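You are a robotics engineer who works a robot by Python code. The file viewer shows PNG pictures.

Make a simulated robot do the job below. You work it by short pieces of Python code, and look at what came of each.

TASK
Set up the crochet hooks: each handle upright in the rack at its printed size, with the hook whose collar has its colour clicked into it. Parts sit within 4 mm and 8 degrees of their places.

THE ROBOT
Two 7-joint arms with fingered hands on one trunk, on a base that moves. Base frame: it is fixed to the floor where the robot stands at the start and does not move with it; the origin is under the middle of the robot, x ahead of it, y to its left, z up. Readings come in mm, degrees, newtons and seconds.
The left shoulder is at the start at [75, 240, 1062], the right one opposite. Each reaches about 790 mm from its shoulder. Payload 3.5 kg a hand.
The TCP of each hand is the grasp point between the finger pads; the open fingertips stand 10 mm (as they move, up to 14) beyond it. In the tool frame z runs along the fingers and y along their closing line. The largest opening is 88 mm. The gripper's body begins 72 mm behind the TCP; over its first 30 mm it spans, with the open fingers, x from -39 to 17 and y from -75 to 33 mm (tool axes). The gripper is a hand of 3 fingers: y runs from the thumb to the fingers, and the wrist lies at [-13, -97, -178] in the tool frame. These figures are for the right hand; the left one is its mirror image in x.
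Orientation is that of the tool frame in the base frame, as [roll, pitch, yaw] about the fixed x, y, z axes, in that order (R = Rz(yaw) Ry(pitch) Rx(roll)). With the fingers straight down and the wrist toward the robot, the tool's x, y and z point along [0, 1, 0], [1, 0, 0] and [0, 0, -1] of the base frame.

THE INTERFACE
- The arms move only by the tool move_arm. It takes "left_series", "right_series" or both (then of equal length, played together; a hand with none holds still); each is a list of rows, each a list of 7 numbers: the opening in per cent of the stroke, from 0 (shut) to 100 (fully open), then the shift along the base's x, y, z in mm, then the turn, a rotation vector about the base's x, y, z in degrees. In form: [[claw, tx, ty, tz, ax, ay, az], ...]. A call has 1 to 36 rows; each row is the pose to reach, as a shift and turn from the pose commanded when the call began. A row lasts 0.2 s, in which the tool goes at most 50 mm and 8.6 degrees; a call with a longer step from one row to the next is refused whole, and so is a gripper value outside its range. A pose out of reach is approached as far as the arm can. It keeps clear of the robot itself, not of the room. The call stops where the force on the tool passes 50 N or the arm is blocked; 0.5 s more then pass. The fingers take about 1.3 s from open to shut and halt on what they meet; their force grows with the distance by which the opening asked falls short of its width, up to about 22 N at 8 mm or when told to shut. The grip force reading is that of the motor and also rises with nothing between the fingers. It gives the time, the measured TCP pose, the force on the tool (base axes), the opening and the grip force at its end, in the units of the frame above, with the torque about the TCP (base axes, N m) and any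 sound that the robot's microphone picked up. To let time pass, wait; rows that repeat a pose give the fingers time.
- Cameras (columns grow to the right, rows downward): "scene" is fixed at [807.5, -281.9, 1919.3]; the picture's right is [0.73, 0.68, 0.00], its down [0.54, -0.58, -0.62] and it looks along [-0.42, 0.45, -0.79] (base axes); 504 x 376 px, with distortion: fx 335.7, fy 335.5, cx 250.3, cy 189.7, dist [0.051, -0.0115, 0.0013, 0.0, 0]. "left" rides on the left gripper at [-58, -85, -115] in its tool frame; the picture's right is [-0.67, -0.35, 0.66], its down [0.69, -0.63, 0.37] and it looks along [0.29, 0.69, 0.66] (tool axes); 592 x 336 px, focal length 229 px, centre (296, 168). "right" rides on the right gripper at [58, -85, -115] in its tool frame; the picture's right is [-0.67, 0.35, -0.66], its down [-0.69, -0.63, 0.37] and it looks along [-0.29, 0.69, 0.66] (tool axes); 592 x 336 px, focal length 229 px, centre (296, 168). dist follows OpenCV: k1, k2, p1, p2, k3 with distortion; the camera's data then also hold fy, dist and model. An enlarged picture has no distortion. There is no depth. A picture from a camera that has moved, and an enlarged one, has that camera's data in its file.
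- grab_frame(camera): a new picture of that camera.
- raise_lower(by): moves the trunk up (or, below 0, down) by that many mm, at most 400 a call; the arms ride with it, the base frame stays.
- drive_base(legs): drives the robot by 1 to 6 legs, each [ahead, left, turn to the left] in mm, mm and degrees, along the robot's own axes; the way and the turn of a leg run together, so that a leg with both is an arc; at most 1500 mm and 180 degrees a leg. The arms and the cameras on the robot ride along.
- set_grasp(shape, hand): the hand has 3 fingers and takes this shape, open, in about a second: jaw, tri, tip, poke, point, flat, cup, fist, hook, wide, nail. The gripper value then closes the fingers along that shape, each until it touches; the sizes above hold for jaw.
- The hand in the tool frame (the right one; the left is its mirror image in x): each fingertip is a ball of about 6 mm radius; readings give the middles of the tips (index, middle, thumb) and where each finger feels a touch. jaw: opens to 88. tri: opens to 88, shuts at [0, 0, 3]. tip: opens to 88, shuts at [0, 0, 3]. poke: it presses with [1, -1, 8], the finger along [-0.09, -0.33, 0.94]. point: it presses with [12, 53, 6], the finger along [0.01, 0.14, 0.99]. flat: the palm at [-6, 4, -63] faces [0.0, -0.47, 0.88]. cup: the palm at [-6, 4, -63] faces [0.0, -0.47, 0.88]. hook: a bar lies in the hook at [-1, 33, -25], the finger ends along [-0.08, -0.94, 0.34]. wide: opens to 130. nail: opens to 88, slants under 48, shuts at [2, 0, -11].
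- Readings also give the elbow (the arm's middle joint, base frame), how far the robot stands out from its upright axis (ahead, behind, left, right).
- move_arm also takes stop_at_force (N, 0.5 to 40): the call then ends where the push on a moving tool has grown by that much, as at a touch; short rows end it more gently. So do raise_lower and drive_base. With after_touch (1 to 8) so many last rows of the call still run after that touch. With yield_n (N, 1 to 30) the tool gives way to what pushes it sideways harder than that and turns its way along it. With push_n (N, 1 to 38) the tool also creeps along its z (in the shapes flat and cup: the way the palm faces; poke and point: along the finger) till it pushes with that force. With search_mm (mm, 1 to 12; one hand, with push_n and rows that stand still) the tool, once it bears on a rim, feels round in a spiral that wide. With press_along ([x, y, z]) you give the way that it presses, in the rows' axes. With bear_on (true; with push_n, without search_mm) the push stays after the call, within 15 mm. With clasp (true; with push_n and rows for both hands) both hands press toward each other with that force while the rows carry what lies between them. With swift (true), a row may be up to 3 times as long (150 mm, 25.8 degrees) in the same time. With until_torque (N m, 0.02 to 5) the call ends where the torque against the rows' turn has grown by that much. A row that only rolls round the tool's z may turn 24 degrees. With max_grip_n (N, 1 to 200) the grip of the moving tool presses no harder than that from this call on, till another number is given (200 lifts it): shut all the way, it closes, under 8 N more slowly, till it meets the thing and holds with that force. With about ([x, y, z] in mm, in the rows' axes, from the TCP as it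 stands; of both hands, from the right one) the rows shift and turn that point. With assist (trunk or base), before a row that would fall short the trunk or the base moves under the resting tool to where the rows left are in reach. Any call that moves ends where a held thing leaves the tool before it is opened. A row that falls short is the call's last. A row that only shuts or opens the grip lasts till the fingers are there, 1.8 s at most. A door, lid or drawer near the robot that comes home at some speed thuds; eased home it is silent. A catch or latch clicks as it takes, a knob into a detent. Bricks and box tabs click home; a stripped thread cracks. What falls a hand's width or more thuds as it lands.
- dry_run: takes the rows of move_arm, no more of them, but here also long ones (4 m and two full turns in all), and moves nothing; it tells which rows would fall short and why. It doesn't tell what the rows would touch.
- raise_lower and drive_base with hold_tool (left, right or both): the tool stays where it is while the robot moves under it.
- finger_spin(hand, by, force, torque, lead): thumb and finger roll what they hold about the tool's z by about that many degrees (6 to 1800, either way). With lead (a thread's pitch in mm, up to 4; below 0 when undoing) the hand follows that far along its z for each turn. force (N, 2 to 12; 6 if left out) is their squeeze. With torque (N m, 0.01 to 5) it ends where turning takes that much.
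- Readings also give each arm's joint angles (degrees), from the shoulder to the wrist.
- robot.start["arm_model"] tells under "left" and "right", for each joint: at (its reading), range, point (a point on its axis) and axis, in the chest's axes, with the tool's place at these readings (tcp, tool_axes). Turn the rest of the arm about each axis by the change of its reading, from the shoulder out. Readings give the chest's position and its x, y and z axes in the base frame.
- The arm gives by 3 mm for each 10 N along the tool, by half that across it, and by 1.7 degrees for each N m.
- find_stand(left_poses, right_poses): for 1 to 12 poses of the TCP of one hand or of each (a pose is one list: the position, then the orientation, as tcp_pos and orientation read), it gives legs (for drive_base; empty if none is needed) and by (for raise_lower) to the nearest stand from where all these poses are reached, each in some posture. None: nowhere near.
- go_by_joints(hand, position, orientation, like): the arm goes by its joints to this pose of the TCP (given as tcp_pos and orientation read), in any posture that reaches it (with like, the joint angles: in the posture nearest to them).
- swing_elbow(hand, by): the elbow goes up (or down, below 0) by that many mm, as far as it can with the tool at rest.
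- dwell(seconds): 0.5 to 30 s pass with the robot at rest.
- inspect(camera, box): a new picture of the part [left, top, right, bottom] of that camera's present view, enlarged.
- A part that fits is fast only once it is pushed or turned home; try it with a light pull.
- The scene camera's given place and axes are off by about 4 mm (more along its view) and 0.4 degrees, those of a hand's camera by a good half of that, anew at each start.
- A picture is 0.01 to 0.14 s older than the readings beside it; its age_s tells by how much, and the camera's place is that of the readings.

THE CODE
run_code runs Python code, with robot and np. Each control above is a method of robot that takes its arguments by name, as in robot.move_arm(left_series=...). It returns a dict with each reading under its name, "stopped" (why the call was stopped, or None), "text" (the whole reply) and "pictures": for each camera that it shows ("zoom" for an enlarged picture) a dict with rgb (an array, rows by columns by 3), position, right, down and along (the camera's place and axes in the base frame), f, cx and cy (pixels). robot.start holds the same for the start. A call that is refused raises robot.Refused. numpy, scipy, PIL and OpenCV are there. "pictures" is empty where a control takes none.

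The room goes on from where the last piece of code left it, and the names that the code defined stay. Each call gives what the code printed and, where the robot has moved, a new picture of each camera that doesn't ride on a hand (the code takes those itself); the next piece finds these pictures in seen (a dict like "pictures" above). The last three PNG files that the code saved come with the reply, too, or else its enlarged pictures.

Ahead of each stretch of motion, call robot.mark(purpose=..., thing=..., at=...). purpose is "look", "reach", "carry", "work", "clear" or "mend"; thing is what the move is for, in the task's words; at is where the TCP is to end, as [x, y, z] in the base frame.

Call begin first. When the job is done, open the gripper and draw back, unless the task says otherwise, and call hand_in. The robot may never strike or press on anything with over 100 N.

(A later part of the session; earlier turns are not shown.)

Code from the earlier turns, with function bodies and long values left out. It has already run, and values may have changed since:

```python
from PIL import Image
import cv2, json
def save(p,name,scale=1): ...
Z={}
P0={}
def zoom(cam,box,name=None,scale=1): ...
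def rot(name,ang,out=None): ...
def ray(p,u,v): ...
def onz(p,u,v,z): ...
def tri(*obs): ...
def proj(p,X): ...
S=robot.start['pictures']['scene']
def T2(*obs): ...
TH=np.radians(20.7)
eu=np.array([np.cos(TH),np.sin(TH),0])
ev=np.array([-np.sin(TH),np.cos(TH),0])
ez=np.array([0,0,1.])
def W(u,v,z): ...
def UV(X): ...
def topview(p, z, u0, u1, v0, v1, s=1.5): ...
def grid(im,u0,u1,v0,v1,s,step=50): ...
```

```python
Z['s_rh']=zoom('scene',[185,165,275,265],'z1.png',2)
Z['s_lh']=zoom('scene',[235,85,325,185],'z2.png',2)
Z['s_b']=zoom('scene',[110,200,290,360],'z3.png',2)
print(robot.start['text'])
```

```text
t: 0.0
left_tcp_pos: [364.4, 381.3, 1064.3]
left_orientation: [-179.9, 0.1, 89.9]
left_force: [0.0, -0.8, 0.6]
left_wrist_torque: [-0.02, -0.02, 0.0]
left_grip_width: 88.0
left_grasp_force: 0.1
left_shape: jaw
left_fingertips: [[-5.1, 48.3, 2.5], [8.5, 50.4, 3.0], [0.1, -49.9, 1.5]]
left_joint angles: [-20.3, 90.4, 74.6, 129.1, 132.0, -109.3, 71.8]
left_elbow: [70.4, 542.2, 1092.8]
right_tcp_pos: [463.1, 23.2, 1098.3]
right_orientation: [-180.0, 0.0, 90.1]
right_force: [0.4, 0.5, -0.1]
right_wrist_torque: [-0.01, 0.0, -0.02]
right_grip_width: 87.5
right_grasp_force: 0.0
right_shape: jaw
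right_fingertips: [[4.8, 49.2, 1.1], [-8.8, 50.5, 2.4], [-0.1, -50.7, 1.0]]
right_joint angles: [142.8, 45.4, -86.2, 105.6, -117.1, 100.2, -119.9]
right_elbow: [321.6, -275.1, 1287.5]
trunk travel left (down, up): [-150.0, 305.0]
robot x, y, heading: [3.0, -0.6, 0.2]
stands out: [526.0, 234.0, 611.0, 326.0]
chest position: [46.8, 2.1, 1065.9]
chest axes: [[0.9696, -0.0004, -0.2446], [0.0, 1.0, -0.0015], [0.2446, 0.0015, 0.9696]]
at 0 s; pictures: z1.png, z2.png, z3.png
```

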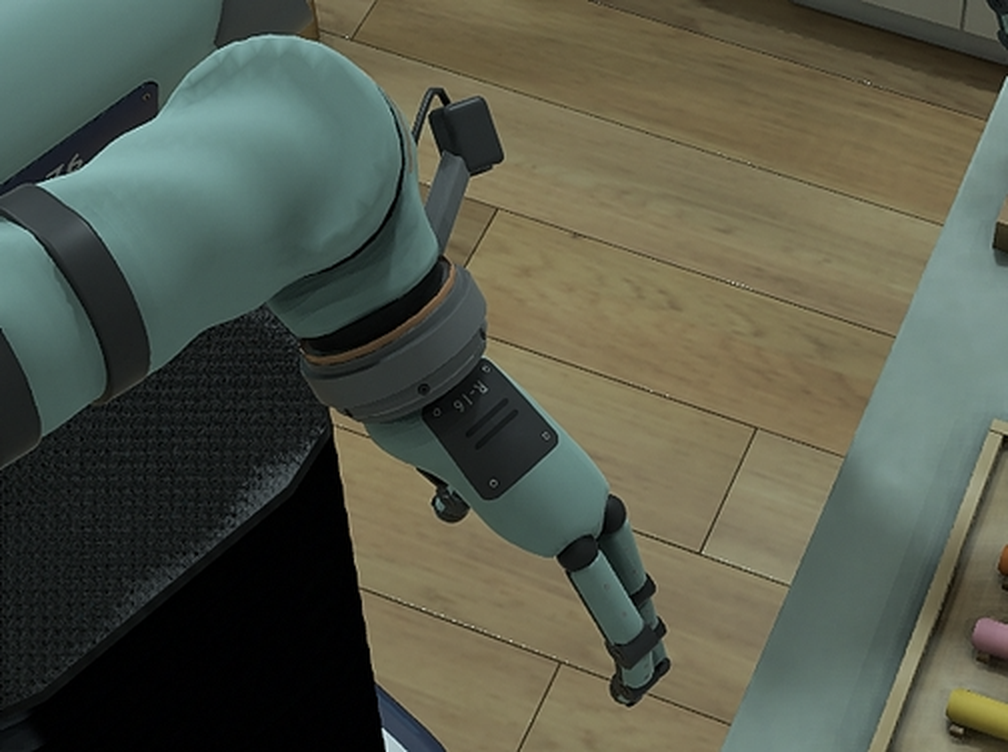

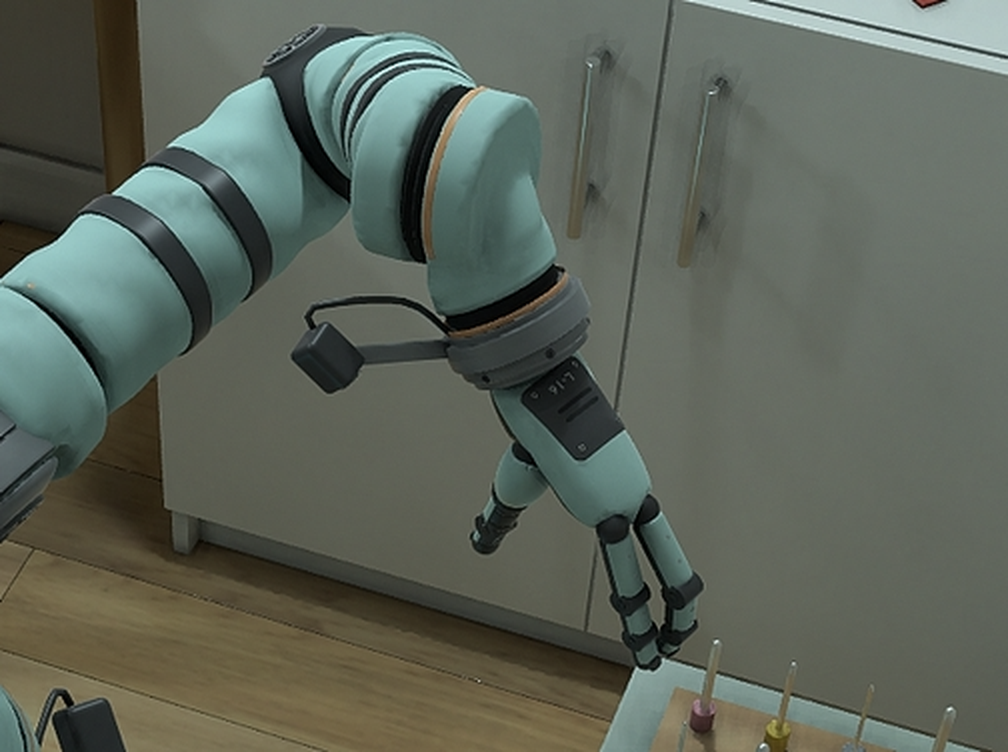

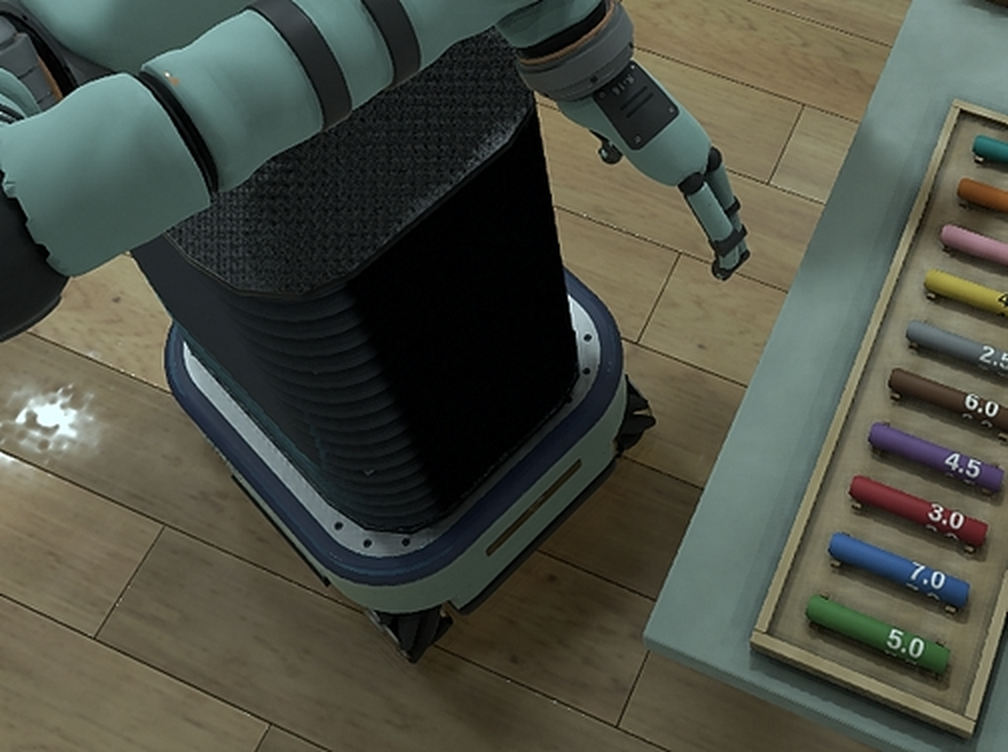

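```python
print('wheel fr',onz(Z['s_b'],412/2,660/2,0),'wheel fl',onz(Z['s_b'],655/2,418/2,50), 'base front',onz(Z['s_b'],560/2,540/2,100))
print('cabinet foot',onz(Z['s_lh'],185/2,552/2,0),UV(onz(Z['s_lh'],185/2,552/2,0)),UV(onz(Z['s_lh'],620/2,665/2,0)))
for uv in [(765,660),(790,600),(830,640),(835,670)]:
    print('round thing',[UV(onz(P0['left'],uv[0]/2,uv[1]/2,z)) for z in (0,150,300)])
for z in (800,850,900): print('cab top corner',z,UV(onz(S,231,67,z)),UV(onz(S,383,100,z)))
a=grid(topview(S,0,-500,1000,-700,1300,0.6),-500,1000,-700,1300,0.6,100)
Image.fromarray(a).save('top.png')
a=grid(topview(P0['left'],0,-500,1000,-700,1300,0.6),-500,1000,-700,1300,0.6,100)
Image.fromarray(a).save('top2.png')
Z['l_f']=zoom('left',[360,230,592,336],'z1.png',1.5)
```

```text
wheel fr [ 205.5 -182.1    0. ] wheel fl [222.  192.9  50. ] base front [259.8   7.5 100. ]
cabinet foot [-501.1  974.2    0. ] [-124.4 1088.5    0. ] [ 339.6 1112.1    0. ]
round thing [array([673.7, 650.5,  -0. ]), array([636., 594., 150.]), array([598.3, 537.4, 300. ])]
round thing [array([691.4, 511.7,   0. ]), array([651.5, 472.8, 150. ]), array([611.5, 433.9, 300. ])]
round thing [array([593.7, 519.8,   0. ]), array([566.2, 479.8, 150. ]), array([538.7, 439.9, 300. ])]
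round thing [array([561.9, 559.3,  -0. ]), array([538.4, 514.4, 150. ]), array([514.9, 469.4, 300. ])]
cab top corner 800 [-130.6 1065.1  800. ] [ 742.5 1084.3  800. ]
cab top corner 850 [-95.5 993.  850. ] [ 738.6 1011.3  850. ]
cab top corner 900 [-60.3 920.9 900. ] [734.7 938.4 900. ]
at 0 s; pictures: top.png, top2.png, z1.png
```

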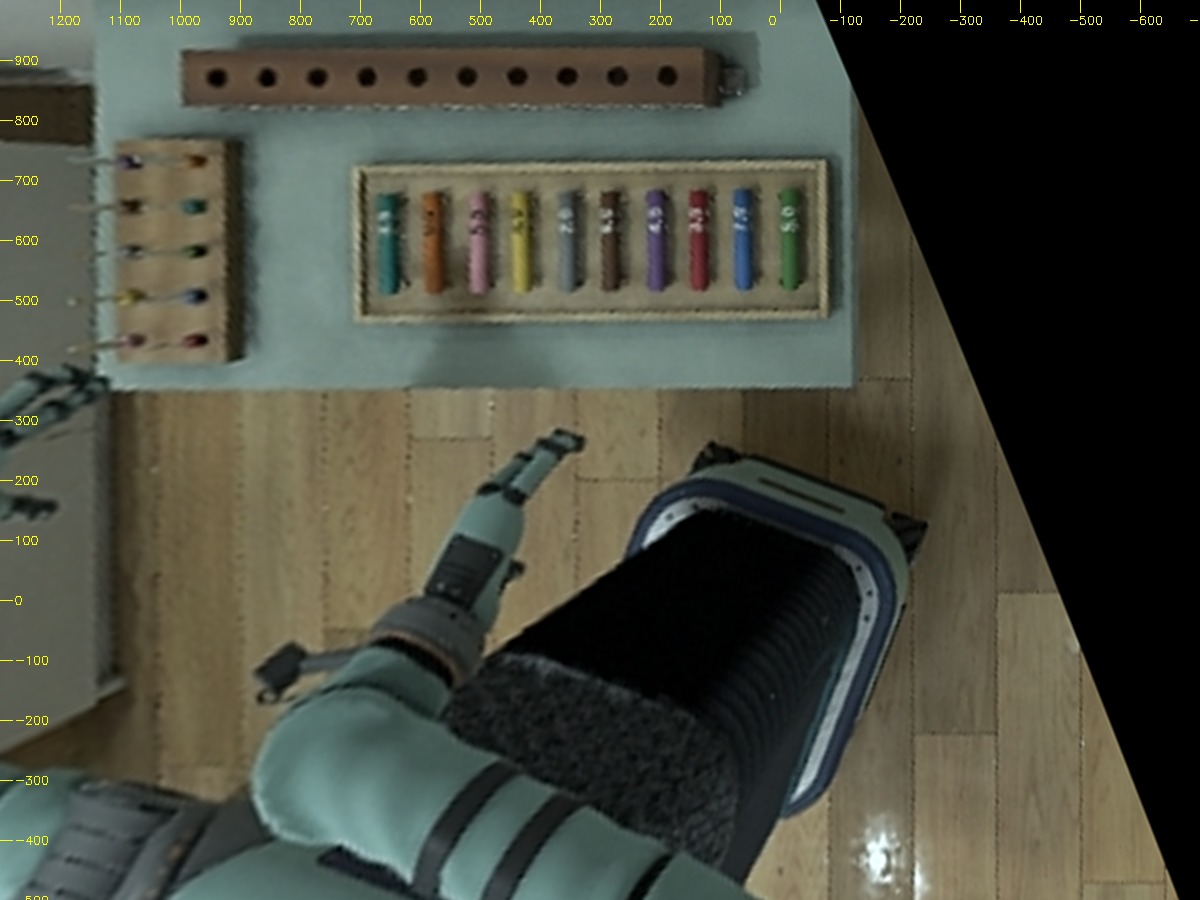

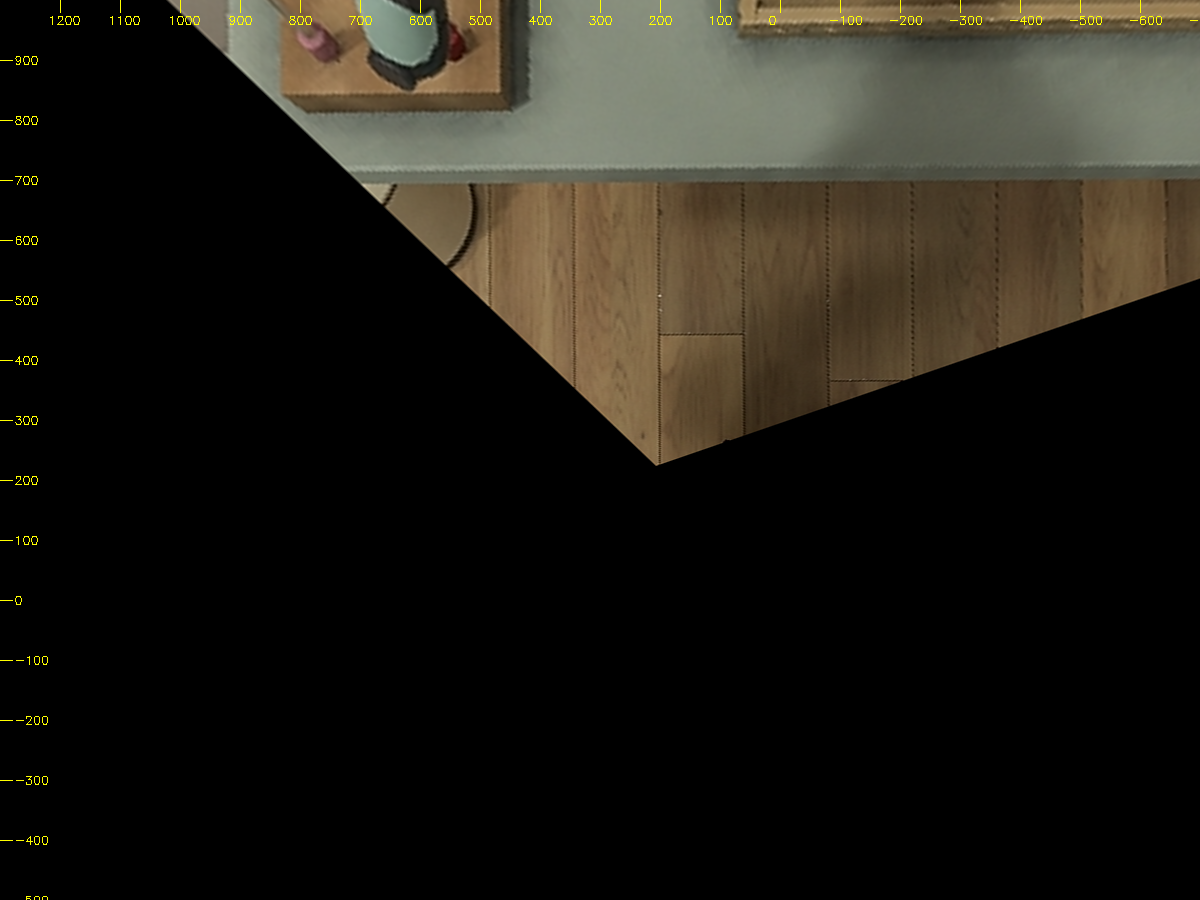

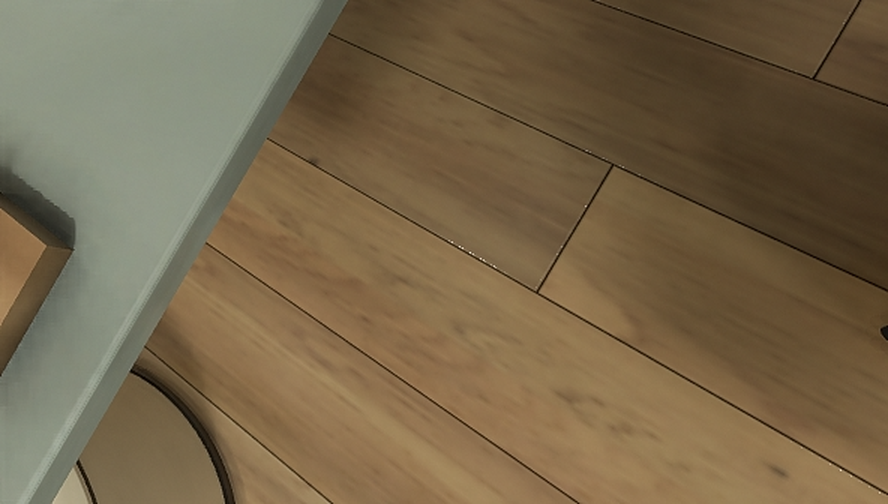

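```python
from scipy.spatial.transform import Rotation as Rot, Slerp
from scipy.optimize import least_squares
AM=robot.start['arm_model']
def rv(axis,deg): 
    a=np.array(axis,float); return Rot.from_rotvec(a/np.linalg.norm(a)*np.radians(deg)).as_matrix()
def fk(h,q,full=False):
    m=AM[h];R=np.eye(3);t=np.zeros(3);pts=[];axs=[]
    for i in range(7):
        p=np.array(m['point'][i]);a=np.array(m['axis'][i])
        pts.append(R@p+t);axs.append(R@a)
        Ri=rv(a,q[i]-m['at'][i]); t=R@(p-Ri@p)+t; R=R@Ri
    P=R@np.array(m['tcp'])+t; T=R@np.array(m['tool_axes']).T
    return (P,T,np.array(pts),np.array(axs)) if full else (P,T)
CH_R0=np.array(robot.start['chest axes']).T; CH_P0=np.array(robot.start['chest position'])
def chest(ub,vb,hd=20.7,dz=0):
    Rz=rv([0,0,1],hd); return W(ub,vb,dz)+Rz@(CH_P0-[3,-0.6,0]), Rz@CH_R0
def ikstep(h,q,P,T,ch,it=30,null=0.02):
    cp,cR=ch; Pc=cR.T@(P-cp); Tc=cR.T@T; q=np.array(q,float)
    rg=np.array(AM[h]['range']); mid=rg.mean(1); hw=(rg[:,1]-rg[:,0])/2
    for k in range(it):
        p,t,pts,axs=fk(h,q,True)
        e=np.r_[(Pc-p)/200,Rot.from_matrix(Tc@t.T).as_rotvec()]
        J=np.vstack([np.cross(axs,p-pts).T/200,axs.T])
        Jp=J.T@np.linalg.inv(J@J.T+1e-3*np.eye(6))
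        g=-((q-mid)/hw)**5*null*(k<it-6)*10
        dq=Jp@e+(np.eye(7)-Jp@J)@g
        n=np.abs(dq).max()
        if n>0.3: dq*=0.3/n
        q=np.clip(q+np.degrees(dq),rg[:,0]+2,rg[:,1]-2)
    p,t,pts,axs=fk(h,q,True)
    return q,np.linalg.norm(Pc-p),np.degrees(Rot.from_matrix(Tc@t.T).magnitude()),cp+cR@pts[3]
def frame(y,z):
    y=np.array(y,float);z=np.array(z,float);z/=np.linalg.norm(z);y=y-z*(y@z);y/=np.linalg.norm(y);return np.stack([np.cross(y,z),y,z],1)
def Rgrasp(a,s=1): return frame(s*ev,-np.sin(np.radians(a))*eu-np.cos(np.radians(a))*ez)
def Rplace(a,yaw=0,s=1): return rv(ez,yaw)@rv(ev,-90)@Rgrasp(a,s)
def Rdown(yaw): return rv(ez,yaw)@frame(eu,-ez)
def track(h,q,poses,ch,verbose=True):
    P0_,T0=fk(h,q); P0_=ch[0]+ch[1]@P0_;T0=ch[1]@T0
    for name,P,T in poses:
        sl=Slerp([0,1],Rot.from_matrix([T0,T]))
        n=int(max(np.linalg.norm(P-P0_)/40,np.degrees(Rot.from_matrix(T@T0.T).magnitude())/8,1))+1
        worst=0;mx=0
        for k in range(1,n+1):
            q2,ep,er,el=ikstep(h,q,P0_+(P-P0_)*k/n,sl(k/n).as_matrix(),ch,it=10); mx=max(mx,np.abs(q2-q).max()); q=q2; worst=max(worst,ep+er)
        if verbose: print(name,q.round(0),'err %.1f %.1f worst %.1f maxdq %.0f'%(ep,er,worst,mx),'elbow',UV(el).round(0))
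        P0_,T0=P,T
    return q
print(Rplace(25)@np.eye(3))
qR=robot.start['right_joint angles'];qL=robot.start['left_joint angles']
hv={s:276-46*i for i,s in enumerate([2.5,3.0,3.5,4.0,4.5,5.0,5.5,6.0,7.0,8.0])}
tv={s:131-42*i for i,s in enumerate([3.5,8.0,5.5,4.0,2.5,6.0,4.5,3.0,7.0,5.0])}
ch=chest(200,130)
poses=[]
for s in [2.5,3.5,5.0,8.0]:
    poses+=[(f'g{s}',W(650,tv[s],834),Rgrasp(25)),(f'p{s}',W(776,hv[s],930),Rplace(25))]
track('right',qR,poses,ch)
```

```text
[[-0.4 -0.4  0.8]
 [-0.1  0.9  0.3]
 [-0.9  0.  -0.4]]
g2.5 [  72.   58.  -57.   84.  -87.   96. -170.] err 50.4 85.7 worst 136.1 maxdq 13 elbow [ 530. -292. 1001.]
p2.5 [ 131.   21. -116.  100. -162.   53. -138.] err 51.0 19.5 worst 122.2 maxdq 24 elbow [ 574.  -38. 1201.]
g3.5 [ 130.   29. -141.   87. -139.  -56.  -72.] err 0.0 0.0 worst 38.5 maxdq 17 elbow [ 582.  -88. 1198.]
p3.5 [ 117.   42. -104.  115. -162.   57. -157.] err 71.1 25.1 worst 96.2 maxdq 13 elbow [ 588. -161. 1161.]
g5.0 [ 114.   74. -141.   74. -162.  -95.  -71.] err 0.5 0.1 worst 85.0 maxdq 25 elbow [ 503. -316. 1155.]
p5.0 [  93.   69.  -84.  126. -162.   43. -170.] err 49.8 25.2 worst 117.1 maxdq 19 elbow [ 524. -309. 1097.]
g8.0 [ 129.   35. -142.   91. -143.  -57.  -74.] err 0.0 0.0 worst 35.7 maxdq 16 elbow [ 580. -122. 1202.]
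p8.0 [  71.   96.  -71.  119. -162.    1. -170.] err 6.5 11.2 worst 29.9 maxdq 33 elbow [ 397. -388. 1112.]
at 0 s; pictures: none, as the robot has not moved
```

```python
def rodb(a,th):
    K=np.array([[0,-a[2],a[1]],[a[2],0,-a[0]],[-a[1],a[0],0]])
    return np.eye(3)+np.sin(th)[:,None,None]*K+(1-np.cos(th))[:,None,None]*(K@K)
def fkb(h,Q):
    m=AM[h];N=len(Q);R=np.tile(np.eye(3),(N,1,1));t=np.zeros((N,3));pts=[];axs=[]
    for i in range(7):
        p=np.array(m['point'][i]);a=np.array(m['axis'][i]);a=a/np.linalg.norm(a)
        pts.append(R@p+t);axs.append(R@a)
        Ri=rodb(a,np.radians(Q[:,i]-m['at'][i])); t=np.einsum('nij,nj->ni',R,p-Ri@p)+t; R=R@Ri
    return R@np.array(m['tcp'])+t,R@np.array(m['tool_axes']).T,np.stack(pts,1),np.stack(axs,1)
def ikb(h,Q,P,T,ch,it=40,null=0.0,step=0.4):
    cp,cR=ch; Pc=cR.T@(P-cp); Tc=cR.T@T; Q=np.array(Q,float)
    rg=np.array(AM[h]['range']); mid=rg.mean(1); hw=(rg[:,1]-rg[:,0])/2
    for k in range(it+1):
        p,t,pts,axs=fkb(h,Q)
        e=np.c_[(Pc-p)/200,Rot.from_matrix(Tc@t.transpose(0,2,1)).as_rotvec()]
        if k==it: break
        J=np.concatenate([np.cross(axs,p[:,None]-pts)/200,axs],2).transpose(0,2,1)
        Jp=J.transpose(0,2,1)@np.linalg.inv(J@J.transpose(0,2,1)+1e-3*np.eye(6))
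        dq=np.einsum('nij,nj->ni',Jp,e)
        if null and k<it-4:
            g=-((Q-mid)/hw)**7*null
            dq+=np.einsum('nij,nj->ni',np.eye(7)-Jp@J,g)
        n=np.abs(dq).max(1,keepdims=True); dq*=np.minimum(1,step/(n+1e-9))
        Q=np.clip(Q+np.degrees(dq),rg[:,0]+2,rg[:,1]-2)
    err=np.linalg.norm(e,axis=1)*200
    return Q,err,cp+pts[:,3]@cR.T,np.minimum(Q-rg[:,0],rg[:,1]-Q).min(1)
rng=np.random.default_rng(0)
def sols(h,P,T,ch,N=300):
    rg=np.array(AM[h]['range']); Q=rng.uniform(rg[:,0],rg[:,1],(N,7))
    Q,err,el,mg=ikb(h,Q,P,T,ch)
    ok=err<1; return Q[ok],el[ok],mg[ok]
def show(h,P,T,ch,name):
    Q,el,mg=sols(h,P,T,ch)
    print(name,len(Q))
    for sg in (1,-1):
        m=(Q[:,5]*sg>0)
        if m.any():
            idx=np.where(m)[0][np.argsort(el[m,2])]
            for i in idx[np.linspace(0,len(idx)-1,4).astype(int)]: print('   ',Q[i].round(0),'elbow',UV(el[i]).round(0),'m',mg[i].round(0))
ch=chest(200,130)
show('right',W(650,-40,834),Rgrasp(25),ch,'R g s+')
show('right',W(776,70,930),Rplace(25),ch,'R p s+')
show('right',W(650,-40,834),Rgrasp(25,-1),ch,'R g s-')
show('right',W(776,70,930),Rplace(25,0,-1),ch,'R p s-')
show('right',W(776,70,930),Rplace(25,45,-1),ch,'R p s- yaw45')
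```

```text
R g s+ 148
    [  49.   30.   -6.   92. -162.  158.   78.] elbow [ 494. -220.  861.] m 2.0
    [ 66.  61. -51.  94. -90.  97. 109.] elbow [ 509. -312.  994.] m 50.0
    [ 95.  68. -95.  94. -56.  74. 101.] elbow [ 529. -303. 1099.] m 50.0
    [ 126.   53. -145.   93.  -11.   65.   71.] elbow [ 556. -219. 1197.] m 2.0
    [  49.   29.   -5.   92.  158. -162.   39.] elbow [ 493. -215.  858.] m 2.0
    [  57.   53.  -34.   93.  145. -112.   -1.] elbow [ 502. -296.  944.] m 19.0
    [ 91.  68. -89.  94. 162. -77. -34.] elbow [ 526. -307. 1086.] m 2.0
    [ 126.   53. -145.   93. -156.  -65.  -74.] elbow [ 556. -219. 1197.] m 2.0
R p s+ 95
    [ 116.   62. -112.  123.  162.   43. -147.] elbow [ 545. -259. 1169.] m 2.0
    [ 120.   61. -118.  123.  159.   44. -141.] elbow [ 546. -248. 1184.] m 5.0
    [ 130.   55. -130.  122.  150.   47. -127.] elbow [ 546. -217. 1219.] m 14.0
    [ 141.   44. -145.  122.  140.   53. -108.] elbow [ 541. -158. 1260.] m 2.0
    [ 40.  -2.  -2. 121.  53. -94. -61.] elbow [441. -73. 797.] m 21.0
    [ 43.  18. -14. 121.  53. -81. -46.] elbow [ 467. -166.  818.] m 23.0
    [ 76.  61. -63. 123.  33. -48.   5.] elbow [ 529. -299. 1024.] m 21.0
    [ 141.   44. -145.  122.  -12.  -53.  100.] elbow [ 541. -158. 1260.] m 2.0
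R g s- 72
    [  98.   43.  -88.   93. -154.  162. -100.] elbow [ 593. -192. 1076.] m 2.0
    [ 101.   43.  -92.   93. -143.  153.  -92.] elbow [ 593. -189. 1089.] m 11.0
    [ 107.   43. -100.   93. -129.  140.  -84.] elbow [ 594. -179. 1114.] m 24.0
    [ 136.   24. -145.   92.  -70.   92.  -76.] elbow [ 568.  -57. 1221.] m 2.0
    [ 103.   43.  -95.   93.  162. -148. -149.] elbow [ 594. -185. 1098.] m 2.0
    [ 130.   31. -134.   92.  159. -102.  170.] elbow [ 580.  -96. 1204.] m 2.0
    [ 130.   31. -135.   92.  159. -102.  170.] elbow [ 580.  -96. 1204.] m 2.0
    [ 133.   27. -140.   92.  162.  -97.  164.] elbow [ 574.  -75. 1214.] m 2.0
R p s- 153
    [  47.  -14.  -25.  100.   70.  123. -100.] elbow [443.   7. 822.] m 9.0
    [  58.    4.  -39.  100.   62.  162. -117.] elbow [511. -63. 852.] m 2.0
    [ 127.   22. -116.  101. -162.  127.   -6.] elbow [ 583.  -48. 1183.] m 2.0
    [ 142.   10. -134.  101. -131.   99.   16.] elbow [ 538.   21. 1231.] m 13.0
    [  45.  -17.  -22.  100.  -31. -118.  161.] elbow [432.  20. 822.] m 6.0
    [  49.  -11.  -27.  100.  -18. -128.  170.] elbow [455.  -6. 824.] m 2.0
    [  58.    4.  -39.  100.   27. -162. -152.] elbow [511. -63. 852.] m 2.0
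    [ 152.   -1. -145.  100.  113.  -79. -110.] elbow [ 493.   77. 1240.] m 2.0
R p s- yaw45 132
    [  36.    0.  -15.  123.  137.   90. -116.] elbow [419. -80. 785.] m 21.0
    [  41.   15.  -24.  123.  139.   95. -101.] elbow [ 454. -149.  806.] m 21.0
    [ 55.  38. -43. 124. 146. 100. -75.] elbow [ 511. -236.  890.] m 18.0
    [102.  55. -97. 125. 162.  95. -24.] elbow [ 570. -243. 1105.] m 2.0
    [ 34.  -6. -12. 123.   8. -88. 110.] elbow [407. -53. 784.] m 17.0
    [ 44.  21. -28. 124.  20. -97. 144.] elbow [ 468. -173.  820.] m 20.0
    [  74.   51.  -65.  125.   35. -100. -170.] elbow [ 547. -263.  989.] m 2.0
    [ 142.   30. -145.  124.   40.  -79. -104.] elbow [ 549.  -83. 1258.] m 2.0
at 0 s; pictures: none, as the robot has not moved
```

```python
def path_poses(keys,ds=40,da=8):
    out=[keys[0]]
    for (P0_,T0),(P,T) in zip(keys[:-1],keys[1:]):
        sl=Slerp([0,1],Rot.from_matrix([T0,T]))
        n=int(max(np.linalg.norm(P-P0_)/ds,np.degrees(Rot.from_matrix(T@T0.T).magnitude())/da,1))+1
        out+=[(P0_+(P-P0_)*k/n,sl(k/n).as_matrix()) for k in range(1,n+1)]
    return out
def evalpath(h,keys,ch,sg=1,N=60):
    Q,el,mg=sols(h,*keys[0],ch,N)
    m=Q[:,5]*sg>0
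    if not m.any(): return None
    Q=Q[m]; worst=np.zeros(len(Q)); mm=np.full(len(Q),99.); trav=np.zeros(len(Q)); 
    Q,err,el,mg=ikb(h,Q,*keys[0],ch,it=25,null=0.3)
    Q0=Q.copy();mj6=np.abs(Q[:,5])
    for P,T in path_poses(keys):
        Q2,err,el,mg=ikb(h,Q,P,T,ch,it=8,null=0.3); trav+=np.abs(Q2-Q).max(1);Q=Q2
        worst=np.maximum(worst,err);mm=np.minimum(mm,mg);mj6=np.minimum(mj6,np.abs(Q[:,5]))
    i=np.argmax(mm-worst)
    return round(worst[i]),round(mm[i]),round(trav[i]),round(mj6[i]),Q0[i].round(0),Q[i].round(0)
import time
t0=time.time()
ch=chest(200,130)
for s_,a,yaws in [(1,25,(-40,-20,20,40)),(-1,10,(0,20,40))]:
  for yaw in yaws:
    print('s',s_,'yaw',yaw)
    for s in [2.5,3.5,5.0,8.0]:
        keys=[(W(650,tv[s],834),Rgrasp(a,s_)),(W(650,tv[s],900),Rgrasp(a,s_)),(W(776,hv[s],960),Rplace(a,yaw,s_)),(W(776,hv[s],895),Rplace(a,yaw,s_))]
        print('  ',s,evalpath('right',keys,ch))
print(time.time()-t0)
```

```text
s 1 yaw -40
   2.5 (93, 2, 119, 94, array([  57.,   52.,  -33.,   93., -109.,  113.,  107.]), array([ 116.,    3.,  -99.,   76., -162.,   98.,  170.]))
   3.5 (126, 2, 96, 95, array([  67.,   29.,  -40.,   87., -118.,  104.,  125.]), array([ 114.,   21., -100.,  100., -162.,  102.,  170.]))
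   5.0 (161, 2, 186, 59, array([ 85.,  82., -91.,  75., -68., 105.,  64.]), array([ 108.,   48.,  -99.,  124., -162.,  100.,  170.]))
   8.0 (158, 2, 146, 42, array([ 110.,   49., -111.,   91.,  -36.,   56.,  108.]), array([  67.,   79.,  -62.,  135., -162.,   81.,  170.]))
s 1 yaw -20
   2.5 (113, 2, 159, 45, array([ 96.,  67., -96.,  94., -55.,  73., 101.]), array([ 109.,   16.,  -93.,   93., -162.,   82.,  170.]))
   3.5 (10, 2, 190, 5, array([ 115.,   40., -116.,   88.,  -26.,   53.,  106.]), array([ 122.,   26., -113.,  107.,   41.,  -80.,   75.]))
   5.0 (154, 2, 182, 46, array([  92.,   81., -101.,   75.,  -63.,  103.,   63.]), array([  88.,   59.,  -80.,  130., -162.,   79.,  170.]))
   8.0 (3, 2, 89, 56, array([  64.,   35.,  -38.,   91., -116.,  107.,  122.]), array([  26.,   54.,   -8.,  125., -162.,   56.,  119.]))
s 1 yaw 20
   2.5 (0, 9, 89, 44, array([  56.,   51.,  -32.,   93., -110.,  113.,  107.]), array([  72.,   22.,  -53.,   95., -155.,   44.,  119.]))
   3.5 (0, 20, 77, 41, array([  67.,   29.,  -40.,   87., -118.,  104.,  125.]), array([  65.,   37.,  -49.,  106., -144.,   41.,  113.]))
   5.0 (0, 29, 109, 31, array([  56.,   74.,  -42.,   74., -100.,  125.,   67.]), array([  55.,   60.,  -43.,  113., -110.,   31.,   91.]))
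   8.0 (0, 34, 100, 58, array([  64.,   35.,  -38.,   91., -116.,  107.,  122.]), array([ 30.,  62.,  -6., 101., -81.,  58.,  39.]))
s 1 yaw 40
   2.5 (0, 43, 87, 40, array([  57.,   52.,  -33.,   93., -109.,  113.,  107.]), array([  74.,   25.,  -52.,   84., -102.,   40.,   68.]))
   3.5 (0, 43, 82, 26, array([104.,  44., -99.,  88., -48.,  58., 119.]), array([ 81.,  47., -68.,  95., -66.,  26.,  53.]))
   5.0 (0, 41, 93, 51, array([ 64.,  78., -57.,  74., -88., 117.,  67.]), array([ 58.,  57., -41.,  98., -71.,  51.,  36.]))
   8.0 (0, 42, 129, 82, array([  64.,   35.,  -38.,   91., -116.,  107.,  122.]), array([ 42.,  63., -15.,  83., -74.,  86.,   8.]))
s -1 yaw 0
   2.5 (71, 2, 122, 113, array([ 117.,   44., -110.,  105., -117.,  117.,  -56.]), array([ 118.,  -21., -131.,   33., -150.,  122.,  -14.]))
   3.5 (0, 10, 92, 112, array([ 121.,   14., -108.,   77., -106.,  122.,  -58.]), array([ 131.,  -13., -134.,   71., -139.,  115.,   11.]))
   5.0 (0, 6, 138, 109, array([ 111.,   78., -114.,  113., -136.,  115.,  -76.]), array([ 134.,    3., -141.,  100., -145.,  109.,   32.]))
   8.0 (73, 2, 118, 105, array([ 120.,   22., -108.,   86., -108.,  120.,  -56.]), array([ 132.,   26., -145.,  120., -162.,  107.,   45.]))
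s -1 yaw 20
   2.5 (0, 6, 104, 100, array([ 117.,   44., -110.,  105., -117.,  117.,  -56.]), array([ 132.,  -17., -132.,   68., -145.,  101.,   14.]))
   3.5 (0, 10, 108, 98, array([ 121.,   14., -108.,   77., -106.,  122.,  -58.]), array([ 138.,   -8., -137.,   91., -148.,   99.,   31.]))
   5.0 (26, 2, 150, 97, array([ 111.,   78., -114.,  113., -136.,  115.,  -76.]), array([ 138.,    5., -145.,  114., -162.,  100.,   47.]))
   8.0 (178, 2, 151, 91, array([ 120.,   22., -108.,   86., -108.,  120.,  -56.]), array([ 140.,   14., -145.,  133., -162.,   96.,   71.]))
s -1 yaw 40
   2.5 (0, 8, 110, 84, array([ 122.,   42., -117.,  105., -109.,  110.,  -53.]), array([ 139.,  -12., -138.,   86., -156.,   85.,   36.]))
   3.5 (18, 2, 132, 84, array([ 121.,   14., -108.,   77., -106.,  122.,  -58.]), array([ 143.,   -8., -145.,  104., -162.,   86.,   53.]))
   5.0 (152, 2, 185, 83, array([ 111.,   78., -114.,  113., -136.,  115.,  -76.]), array([ 148.,  -13., -145.,  125., -162.,   85.,   84.]))
   8.0 (223, 2, 154, 82, array([ 123.,   21., -111.,   86., -103.,  116.,  -54.]), array([ 138.,   35., -145.,  141., -162.,   99.,   55.]))
5.699467420578003
at 0 s; pictures: none, as the robot has not moved
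```

```python
col={2.5:'grey',3.0:'red',3.5:'teal',4.0:'yellow',4.5:'purple',5.0:'green',5.5:'pink',6.0:'brown',7.0:'blue',8.0:'orange'}
hk={'pink':(532,365),'yellow':(574,365),'grey':(616,365),'brown':(658,365),'purple':(700,365),'red':(532,305),'blue':(574,305),'green':(616,305),'teal':(658,305),'orange':(700,305)}
for ub,vb in [(215,25),(240,40)]:
    ch=chest(ub,vb); print('stand',ub,vb)
    for s in [2.5,3.0,3.5,5.0,7.0,8.0]:
        a=25;yaw=32
        keys=[(W(645,tv[s],834),Rgrasp(a)),(W(645,tv[s],900),Rgrasp(a)),(W(776,hv[s],960),Rplace(a,yaw)),(W(776,hv[s],895),Rplace(a,yaw))]
        print('  R',s,evalpath('right',keys,ch))
    for y0,y1 in [(-90,-20),(-90,-45)]:
      for s in [2.5,3.0,4.5,5.5,7.0,8.0]:
        keys=[(W(*hk[col[s]],848),Rdown(y0)),(W(*hk[col[s]],950),Rdown(y0)),(W(776,hv[s],1000),Rdown(y1)),(W(776,hv[s],925),Rdown(y1))]
        print('  L',y0,y1,s,evalpath('left',keys,ch,-1))
```

```text
stand 215 25
  R 2.5 (0, 36, 85, 23, array([ 86.,  55., -77.,  98., -72.,  70., 125.]), array([  90.,   14.,  -71.,   75., -128.,   23.,  118.]))
  R 3.0 (0, 35, 81, 27, array([ 70.,  69., -61.,  99., -80.,  88., 108.]), array([  84.,   21.,  -65.,   84., -129.,   27.,  112.]))
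  R 3.5 (0, 34, 87, 3, array([ 113.,   27., -107.,   80.,  -33.,   49.,  122.]), array([ 115.,   30., -110.,   92.,  -49.,  -17.,   91.]))
  R 5.0 (0, 32, 87, 41, array([  48.,   65.,  -28.,   93., -104.,  118.,   92.]), array([  61.,   43.,  -44.,  106., -111.,   41.,   79.]))
  R 7.0 (0, 33, 82, 54, array([  51.,   62.,  -31.,   96., -104.,  113.,  100.]), array([ 44.,  54., -24., 107., -91.,  54.,  50.]))
  R 8.0 (0, 32, 108, 59, array([  69.,   21.,  -43.,   86., -121.,  100.,  132.]), array([ 40.,  58., -18., 105., -84.,  59.,  41.]))
  L -90 -20 2.5 (0, 6, 110, 86, array([  19.,   69.,    6.,  110.,  142., -110.,  -27.]), array([ 63.,  73., -33., 111.,  95., -86.,  54.]))
  L -90 -20 3.0 (0, 9, 134, 74, array([   4.,   67.,   15.,  134.,  136., -103.,  -17.]), array([ 73.,  71., -45., 112.,  92., -84.,  63.]))
  L -90 -20 4.5 (0, 9, 132, 93, array([  39.,   64.,   -7.,   91.,  141., -116.,  -28.]), array([ 87.,  51., -56., 108.,  87., -95.,  83.]))
  L -90 -20 5.5 (4, 2, 176, 53, array([  98.,  119., -108.,  129.,  151.,  -62.,  -70.]), array([115.,  41., -90.,  98.,  89., -72.,  91.]))
  L -90 -20 7.0 (0, 11, 156, 86, array([  15.,   65.,    8.,  126.,  136., -106.,  -16.]), array([104.,  22., -70.,  82.,  85., -92.,  92.]))
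  L -90 -20 8.0 (0, 15, 138, 92, array([  42.,   58.,   -9.,   98.,  135., -114.,  -19.]), array([106.,  13., -68.,  71.,  83., -92.,  90.]))
  L -90 -45 2.5 (0, 15, 83, 116, array([ 118.,    7.,  127.,  112.,  -43., -136., -131.]), array([ 127.,   -8.,  122.,  103.,  -27., -116.,  -73.]))
  L -90 -45 3.0 (0, 9, 110, 81, array([   5.,   66.,   15.,  134.,  136., -104.,  -16.]), array([ 67.,  68., -36., 104., 107., -81.,  26.]))
  L -90 -45 4.5 (0, 9, 97, 88, array([  39.,   64.,   -7.,   91.,  141., -116.,  -28.]), array([ 79.,  49., -45., 103.,  95., -88.,  46.]))
  L -90 -45 5.5 (3, 2, 141, 54, array([ 100.,  119., -110.,  129.,  150.,  -62.,  -70.]), array([111.,  45., -87.,  95.,  96., -57.,  52.]))
  L -90 -45 7.0 (0, 11, 134, 82, array([  15.,   65.,    8.,  126.,  136., -106.,  -16.]), array([ 97.,  23., -60.,  81.,  87., -82.,  56.]))
  L -90 -45 8.0 (0, 15, 107, 83, array([  42.,   58.,   -9.,   98.,  135., -114.,  -19.]), array([ 99.,  14., -59.,  71.,  84., -83.,  55.]))
stand 240 40
  R 2.5 (0, 29, 111, 3, array([ 114.,   57., -117.,  105.,  -34.,   49.,  108.]), array([ 122.,   16., -114.,   84.,  -35.,  -22.,   91.]))
  R 3.0 (0, 25, 79, 35, array([ 58.,  70., -47., 104., -87.,  94., 110.]), array([  77.,   22.,  -60.,   93., -139.,   35.,  112.]))
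  R 3.5 (0, 31, 89, 2, array([ 120.,   28., -117.,   89.,  -16.,   41.,  114.]), array([ 116.,   33., -112.,  100.,  -38.,  -22.,   82.]))
  R 5.0 (0, 25, 85, 42, array([  42.,   69.,  -24.,   98., -102.,  117.,   92.]), array([  57.,   46.,  -42.,  112., -114.,   42.,   82.]))
  R 7.0 (0, 28, 82, 56, array([  44.,   63.,  -24.,  101., -105.,  115.,  100.]), array([ 38.,  55., -18., 112., -92.,  56.,  50.]))
  R 8.0 (0, 26, 110, 61, array([  65.,   24.,  -41.,   94., -123.,  102.,  136.]), array([ 33.,  59., -13., 109., -85.,  61.,  41.]))
  L -90 -20 2.5 (0, 7, 116, 85, array([  13.,   70.,    9.,  117.,  141., -106.,  -25.]), array([ 63.,  75., -35., 117.,  94., -85.,  60.]))
  L -90 -20 3.0 (0, 3, 130, 40, array([-25.,  99.,  25., 138., 136., -58., -45.]), array([-44., 144.,  55., 110.,  96., -40.,  61.]))
  L -90 -20 4.5 (0, 9, 138, 91, array([  34.,   64.,   -4.,   99.,  140., -114.,  -25.]), array([ 89.,  51., -59., 113.,  87., -96.,  90.]))
  L -90 -20 5.5 (0, 2, 182, 53, array([ 103.,  123., -113.,  135.,  146.,  -61.,  -67.]), array([117.,  40., -89., 102.,  89., -75.,  98.]))
  L -90 -20 7.0 (0, 10, 167, 81, array([  12.,   64.,   10.,  132.,  135., -105.,  -13.]), array([107.,  21., -72.,  85.,  86., -92.,  98.]))
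  L -90 -20 8.0 (0, 16, 142, 92, array([  38.,   58.,   -8.,  106.,  134., -112.,  -16.]), array([108.,  11., -70.,  74.,  85., -93.,  95.]))
  L -90 -45 2.5 (0, 11, 85, 116, array([ 119.,    4.,  127.,  119.,  -42., -137., -135.]), array([ 131.,  -12.,  124.,  110.,  -28., -116.,  -76.]))
  L -90 -45 3.0 (0, 5, 97, 35, array([-24.,  98.,  24., 138., 135., -59., -44.]), array([-50., 142.,  59., 103., 128., -35.,   4.]))
  L -90 -45 4.5 (0, 9, 102, 88, array([  34.,   64.,   -4.,   99.,  140., -114.,  -25.]), array([ 80.,  50., -48., 108.,  94., -88.,  52.]))
  L -90 -45 5.5 (1, 2, 147, 53, array([  95.,  123., -106.,  135.,  148.,  -59.,  -69.]), array([113.,  44., -87., 100.,  93., -58.,  59.]))
  L -90 -45 7.0 (0, 11, 146, 82, array([  12.,   65.,    9.,  132.,  134., -104.,  -13.]), array([ 99.,  23., -63.,  85.,  87., -82.,  62.]))
  L -90 -45 8.0 (0, 16, 112, 83, array([  38.,   58.,   -8.,  106.,  134., -112.,  -16.]), array([100.,  14., -61.,  75.,  84., -83.,  61.]))
at 0 s; pictures: none, as the robot has not moved
```

```python
TILES={}
def box_around(p,X,w,h):
    u,v=proj(p,X)[0]; H,Wd=p['rgb'].shape[:2]
    l=int(np.clip(u-w/2,0,Wd-w)); t=int(np.clip(v-h/2,0,H-h)); return [l,t,l+w,t+h]
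def zoom_at(cam,p,X,k=6,name=None,scale=1):
    H,Wd=p['rgb'].shape[:2]
    return zoom(cam,box_around(p,X,int(np.ceil(Wd/k)),int(np.ceil(H/k))),name,scale)
for s in hv:
    TILES['s_hole',s]=zoom_at('scene',S,W(776,hv[s],866))
    TILES['s_han',s]=zoom_at('scene',S,W(622,tv[s],831))
    for c in ('left','right'):
        for nm,X in (('hole',W(776,hv[s],866)),('han',W(622,tv[s],831))):
            u,v=proj(P0[c],X)[0]
            if 10<u<582 and 10<v<326: TILES[c[0]+'_'+nm,s]=zoom_at(c,P0[c],X,k=5)
print(len(TILES))
def sheet(ims,cols,name):
    h=max(i.shape[0] for i in ims);w=max(i.shape[1] for i in ims)
    rows=(len(ims)+cols-1)//cols; o=np.zeros((rows*h,cols*w,3),np.uint8)
    for k,i in enumerate(ims): o[k//cols*h:k//cols*h+i.shape[0],k%cols*w:k%cols*w+i.shape[1]]=i
    Image.fromarray(o).save(name)
# rectified holes
sheet([topview(TILES['s_hole',s],866,756,796,hv[s]-20,hv[s]+20,6) for s in hv],5,'h.png')
sheet([topview(TILES['s_han',s],831,565,680,tv[s]-20,tv[s]+20,3.5) for s in tv],10,'t.png')
```

```text
52
at 0 s; pictures: h.png, t.png
```

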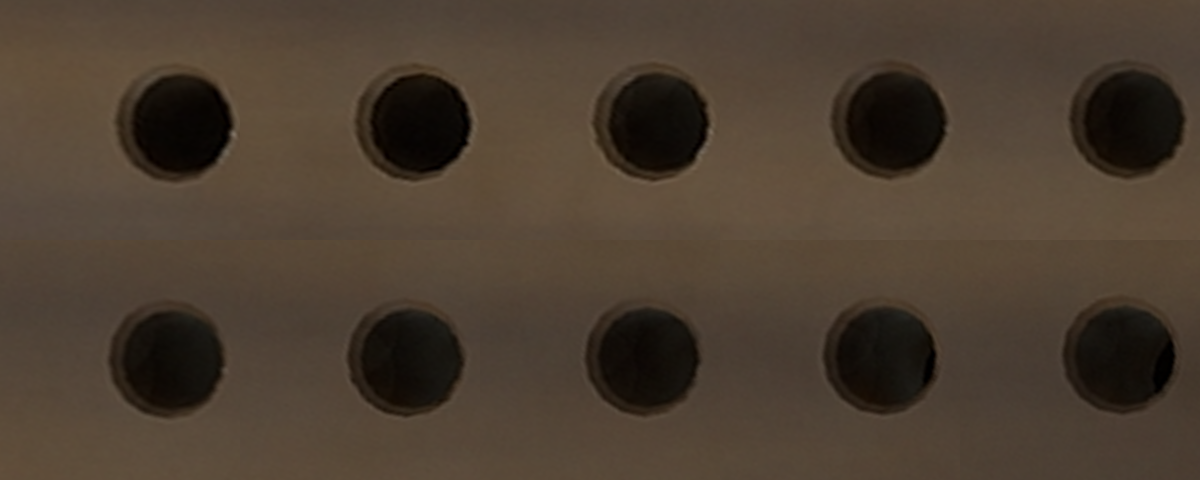

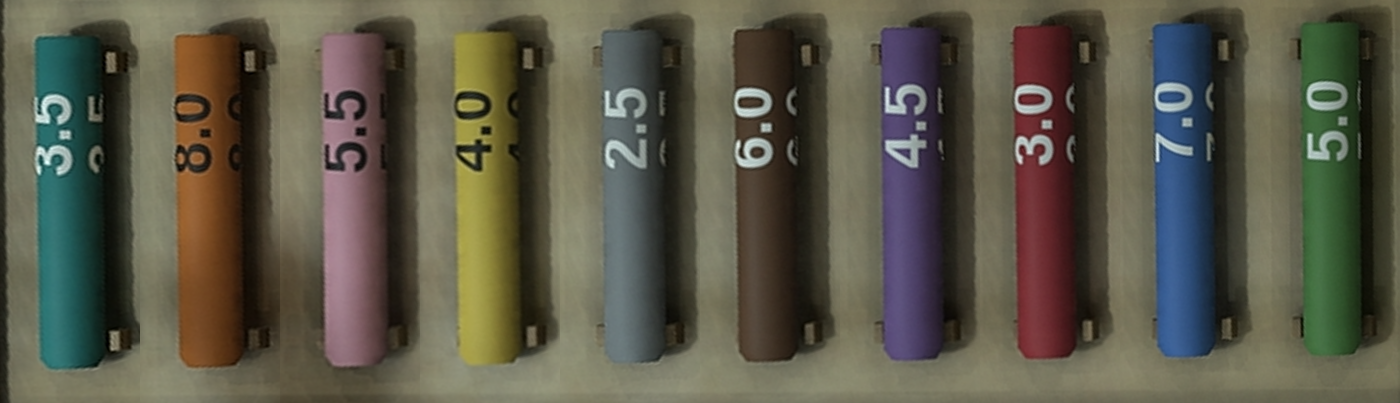

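```python
robot.mark(purpose='reach',thing='handle 2.5',at=[float(x) for x in W(645,-37,834)])
r=robot.drive_base(legs=[[205,64,20.5]])
print(r['text']); LAST=r
print(UV(np.array([*r['robot x, y, heading'][:2],0])))
```

```text
t: 2.2
left_tcp_pos: [394.9, 581.7, 1066.1]
left_orientation: [-179.9, 0.2, 110.2]
left_force: [0.0, 0.2, 0.0]
left_wrist_torque: [-0.03, 0.0, -0.01]
left_grip_width: 88.0
left_grasp_force: 0.1
left_shape: jaw
left_fingertips: [[-5.1, 48.3, 2.5], [8.5, 50.4, 3.0], [0.1, -49.9, 1.5]]
left_joint angles: [-20.3, 90.4, 74.8, 129.1, 132.2, -109.5, 72.0]
left_elbow: [62.7, 630.5, 1096.5]
right_tcp_pos: [611.9, 280.3, 1098.8]
right_orientation: [-179.8, 0.1, 110.4]
right_force: [-1.2, -0.3, -0.1]
right_wrist_torque: [0.01, -0.06, -0.04]
right_grip_width: 87.5
right_grasp_force: 0.0
right_shape: jaw
right_fingertips: [[4.8, 49.2, 1.1], [-8.8, 50.5, 2.4], [-0.1, -50.7, 1.0]]
right_joint angles: [142.9, 45.4, -86.2, 105.6, -117.0, 100.3, -120.0]
right_elbow: [588.2, -46.0, 1291.4]
trunk travel left (down, up): [-150.0, 305.0]
robot x, y, heading: [190.3, 94.1, 20.4]
stands out: [526.0, 248.0, 611.0, 326.0]
chest position: [230.8, 115.6, 1067.2]
chest axes: [[0.9091, 0.337, -0.2447], [-0.3479, 0.9375, -0.0015], [0.2289, 0.0865, 0.9696]]
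[211.3  20.8   0. ]
at 2 s; pictures: scene
```

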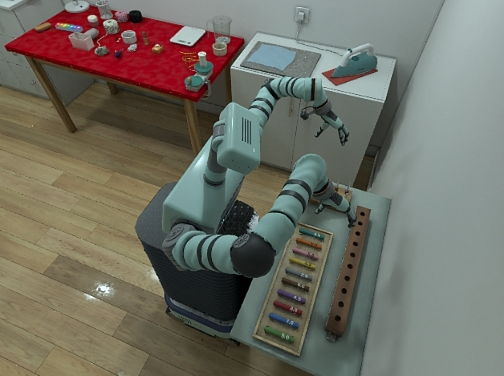

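```python
P1={}
for c in ['left','right']:
    P1[c]=robot.grab_frame(camera=c)['pictures'][c]
    save(P1[c],f'{c}.png',2)
for s in hv:
    for c in ('left','right'):
        for nm,X in (('hole',W(776,hv[s],866)),('han',W(622,tv[s],831))):
            u,v=proj(P1[c],X)[0]
            if 10<u<582 and 10<v<326: TILES[c[0]+'1_'+nm,s]=zoom_at(c,P1[c],X,k=5)
ims=[]
for k in ['l_hole','r_hole','l1_hole','r1_hole']:
    for s in hv:
        ims.append(topview(TILES[k,s],866,756,796,hv[s]-20,hv[s]+20,3.5) if (k,s) in TILES else np.zeros((140,140,3),np.uint8))
sheet(ims,10,'h.png')
```

```text
at 2 s; pictures: left.png, right.png, h.png
```

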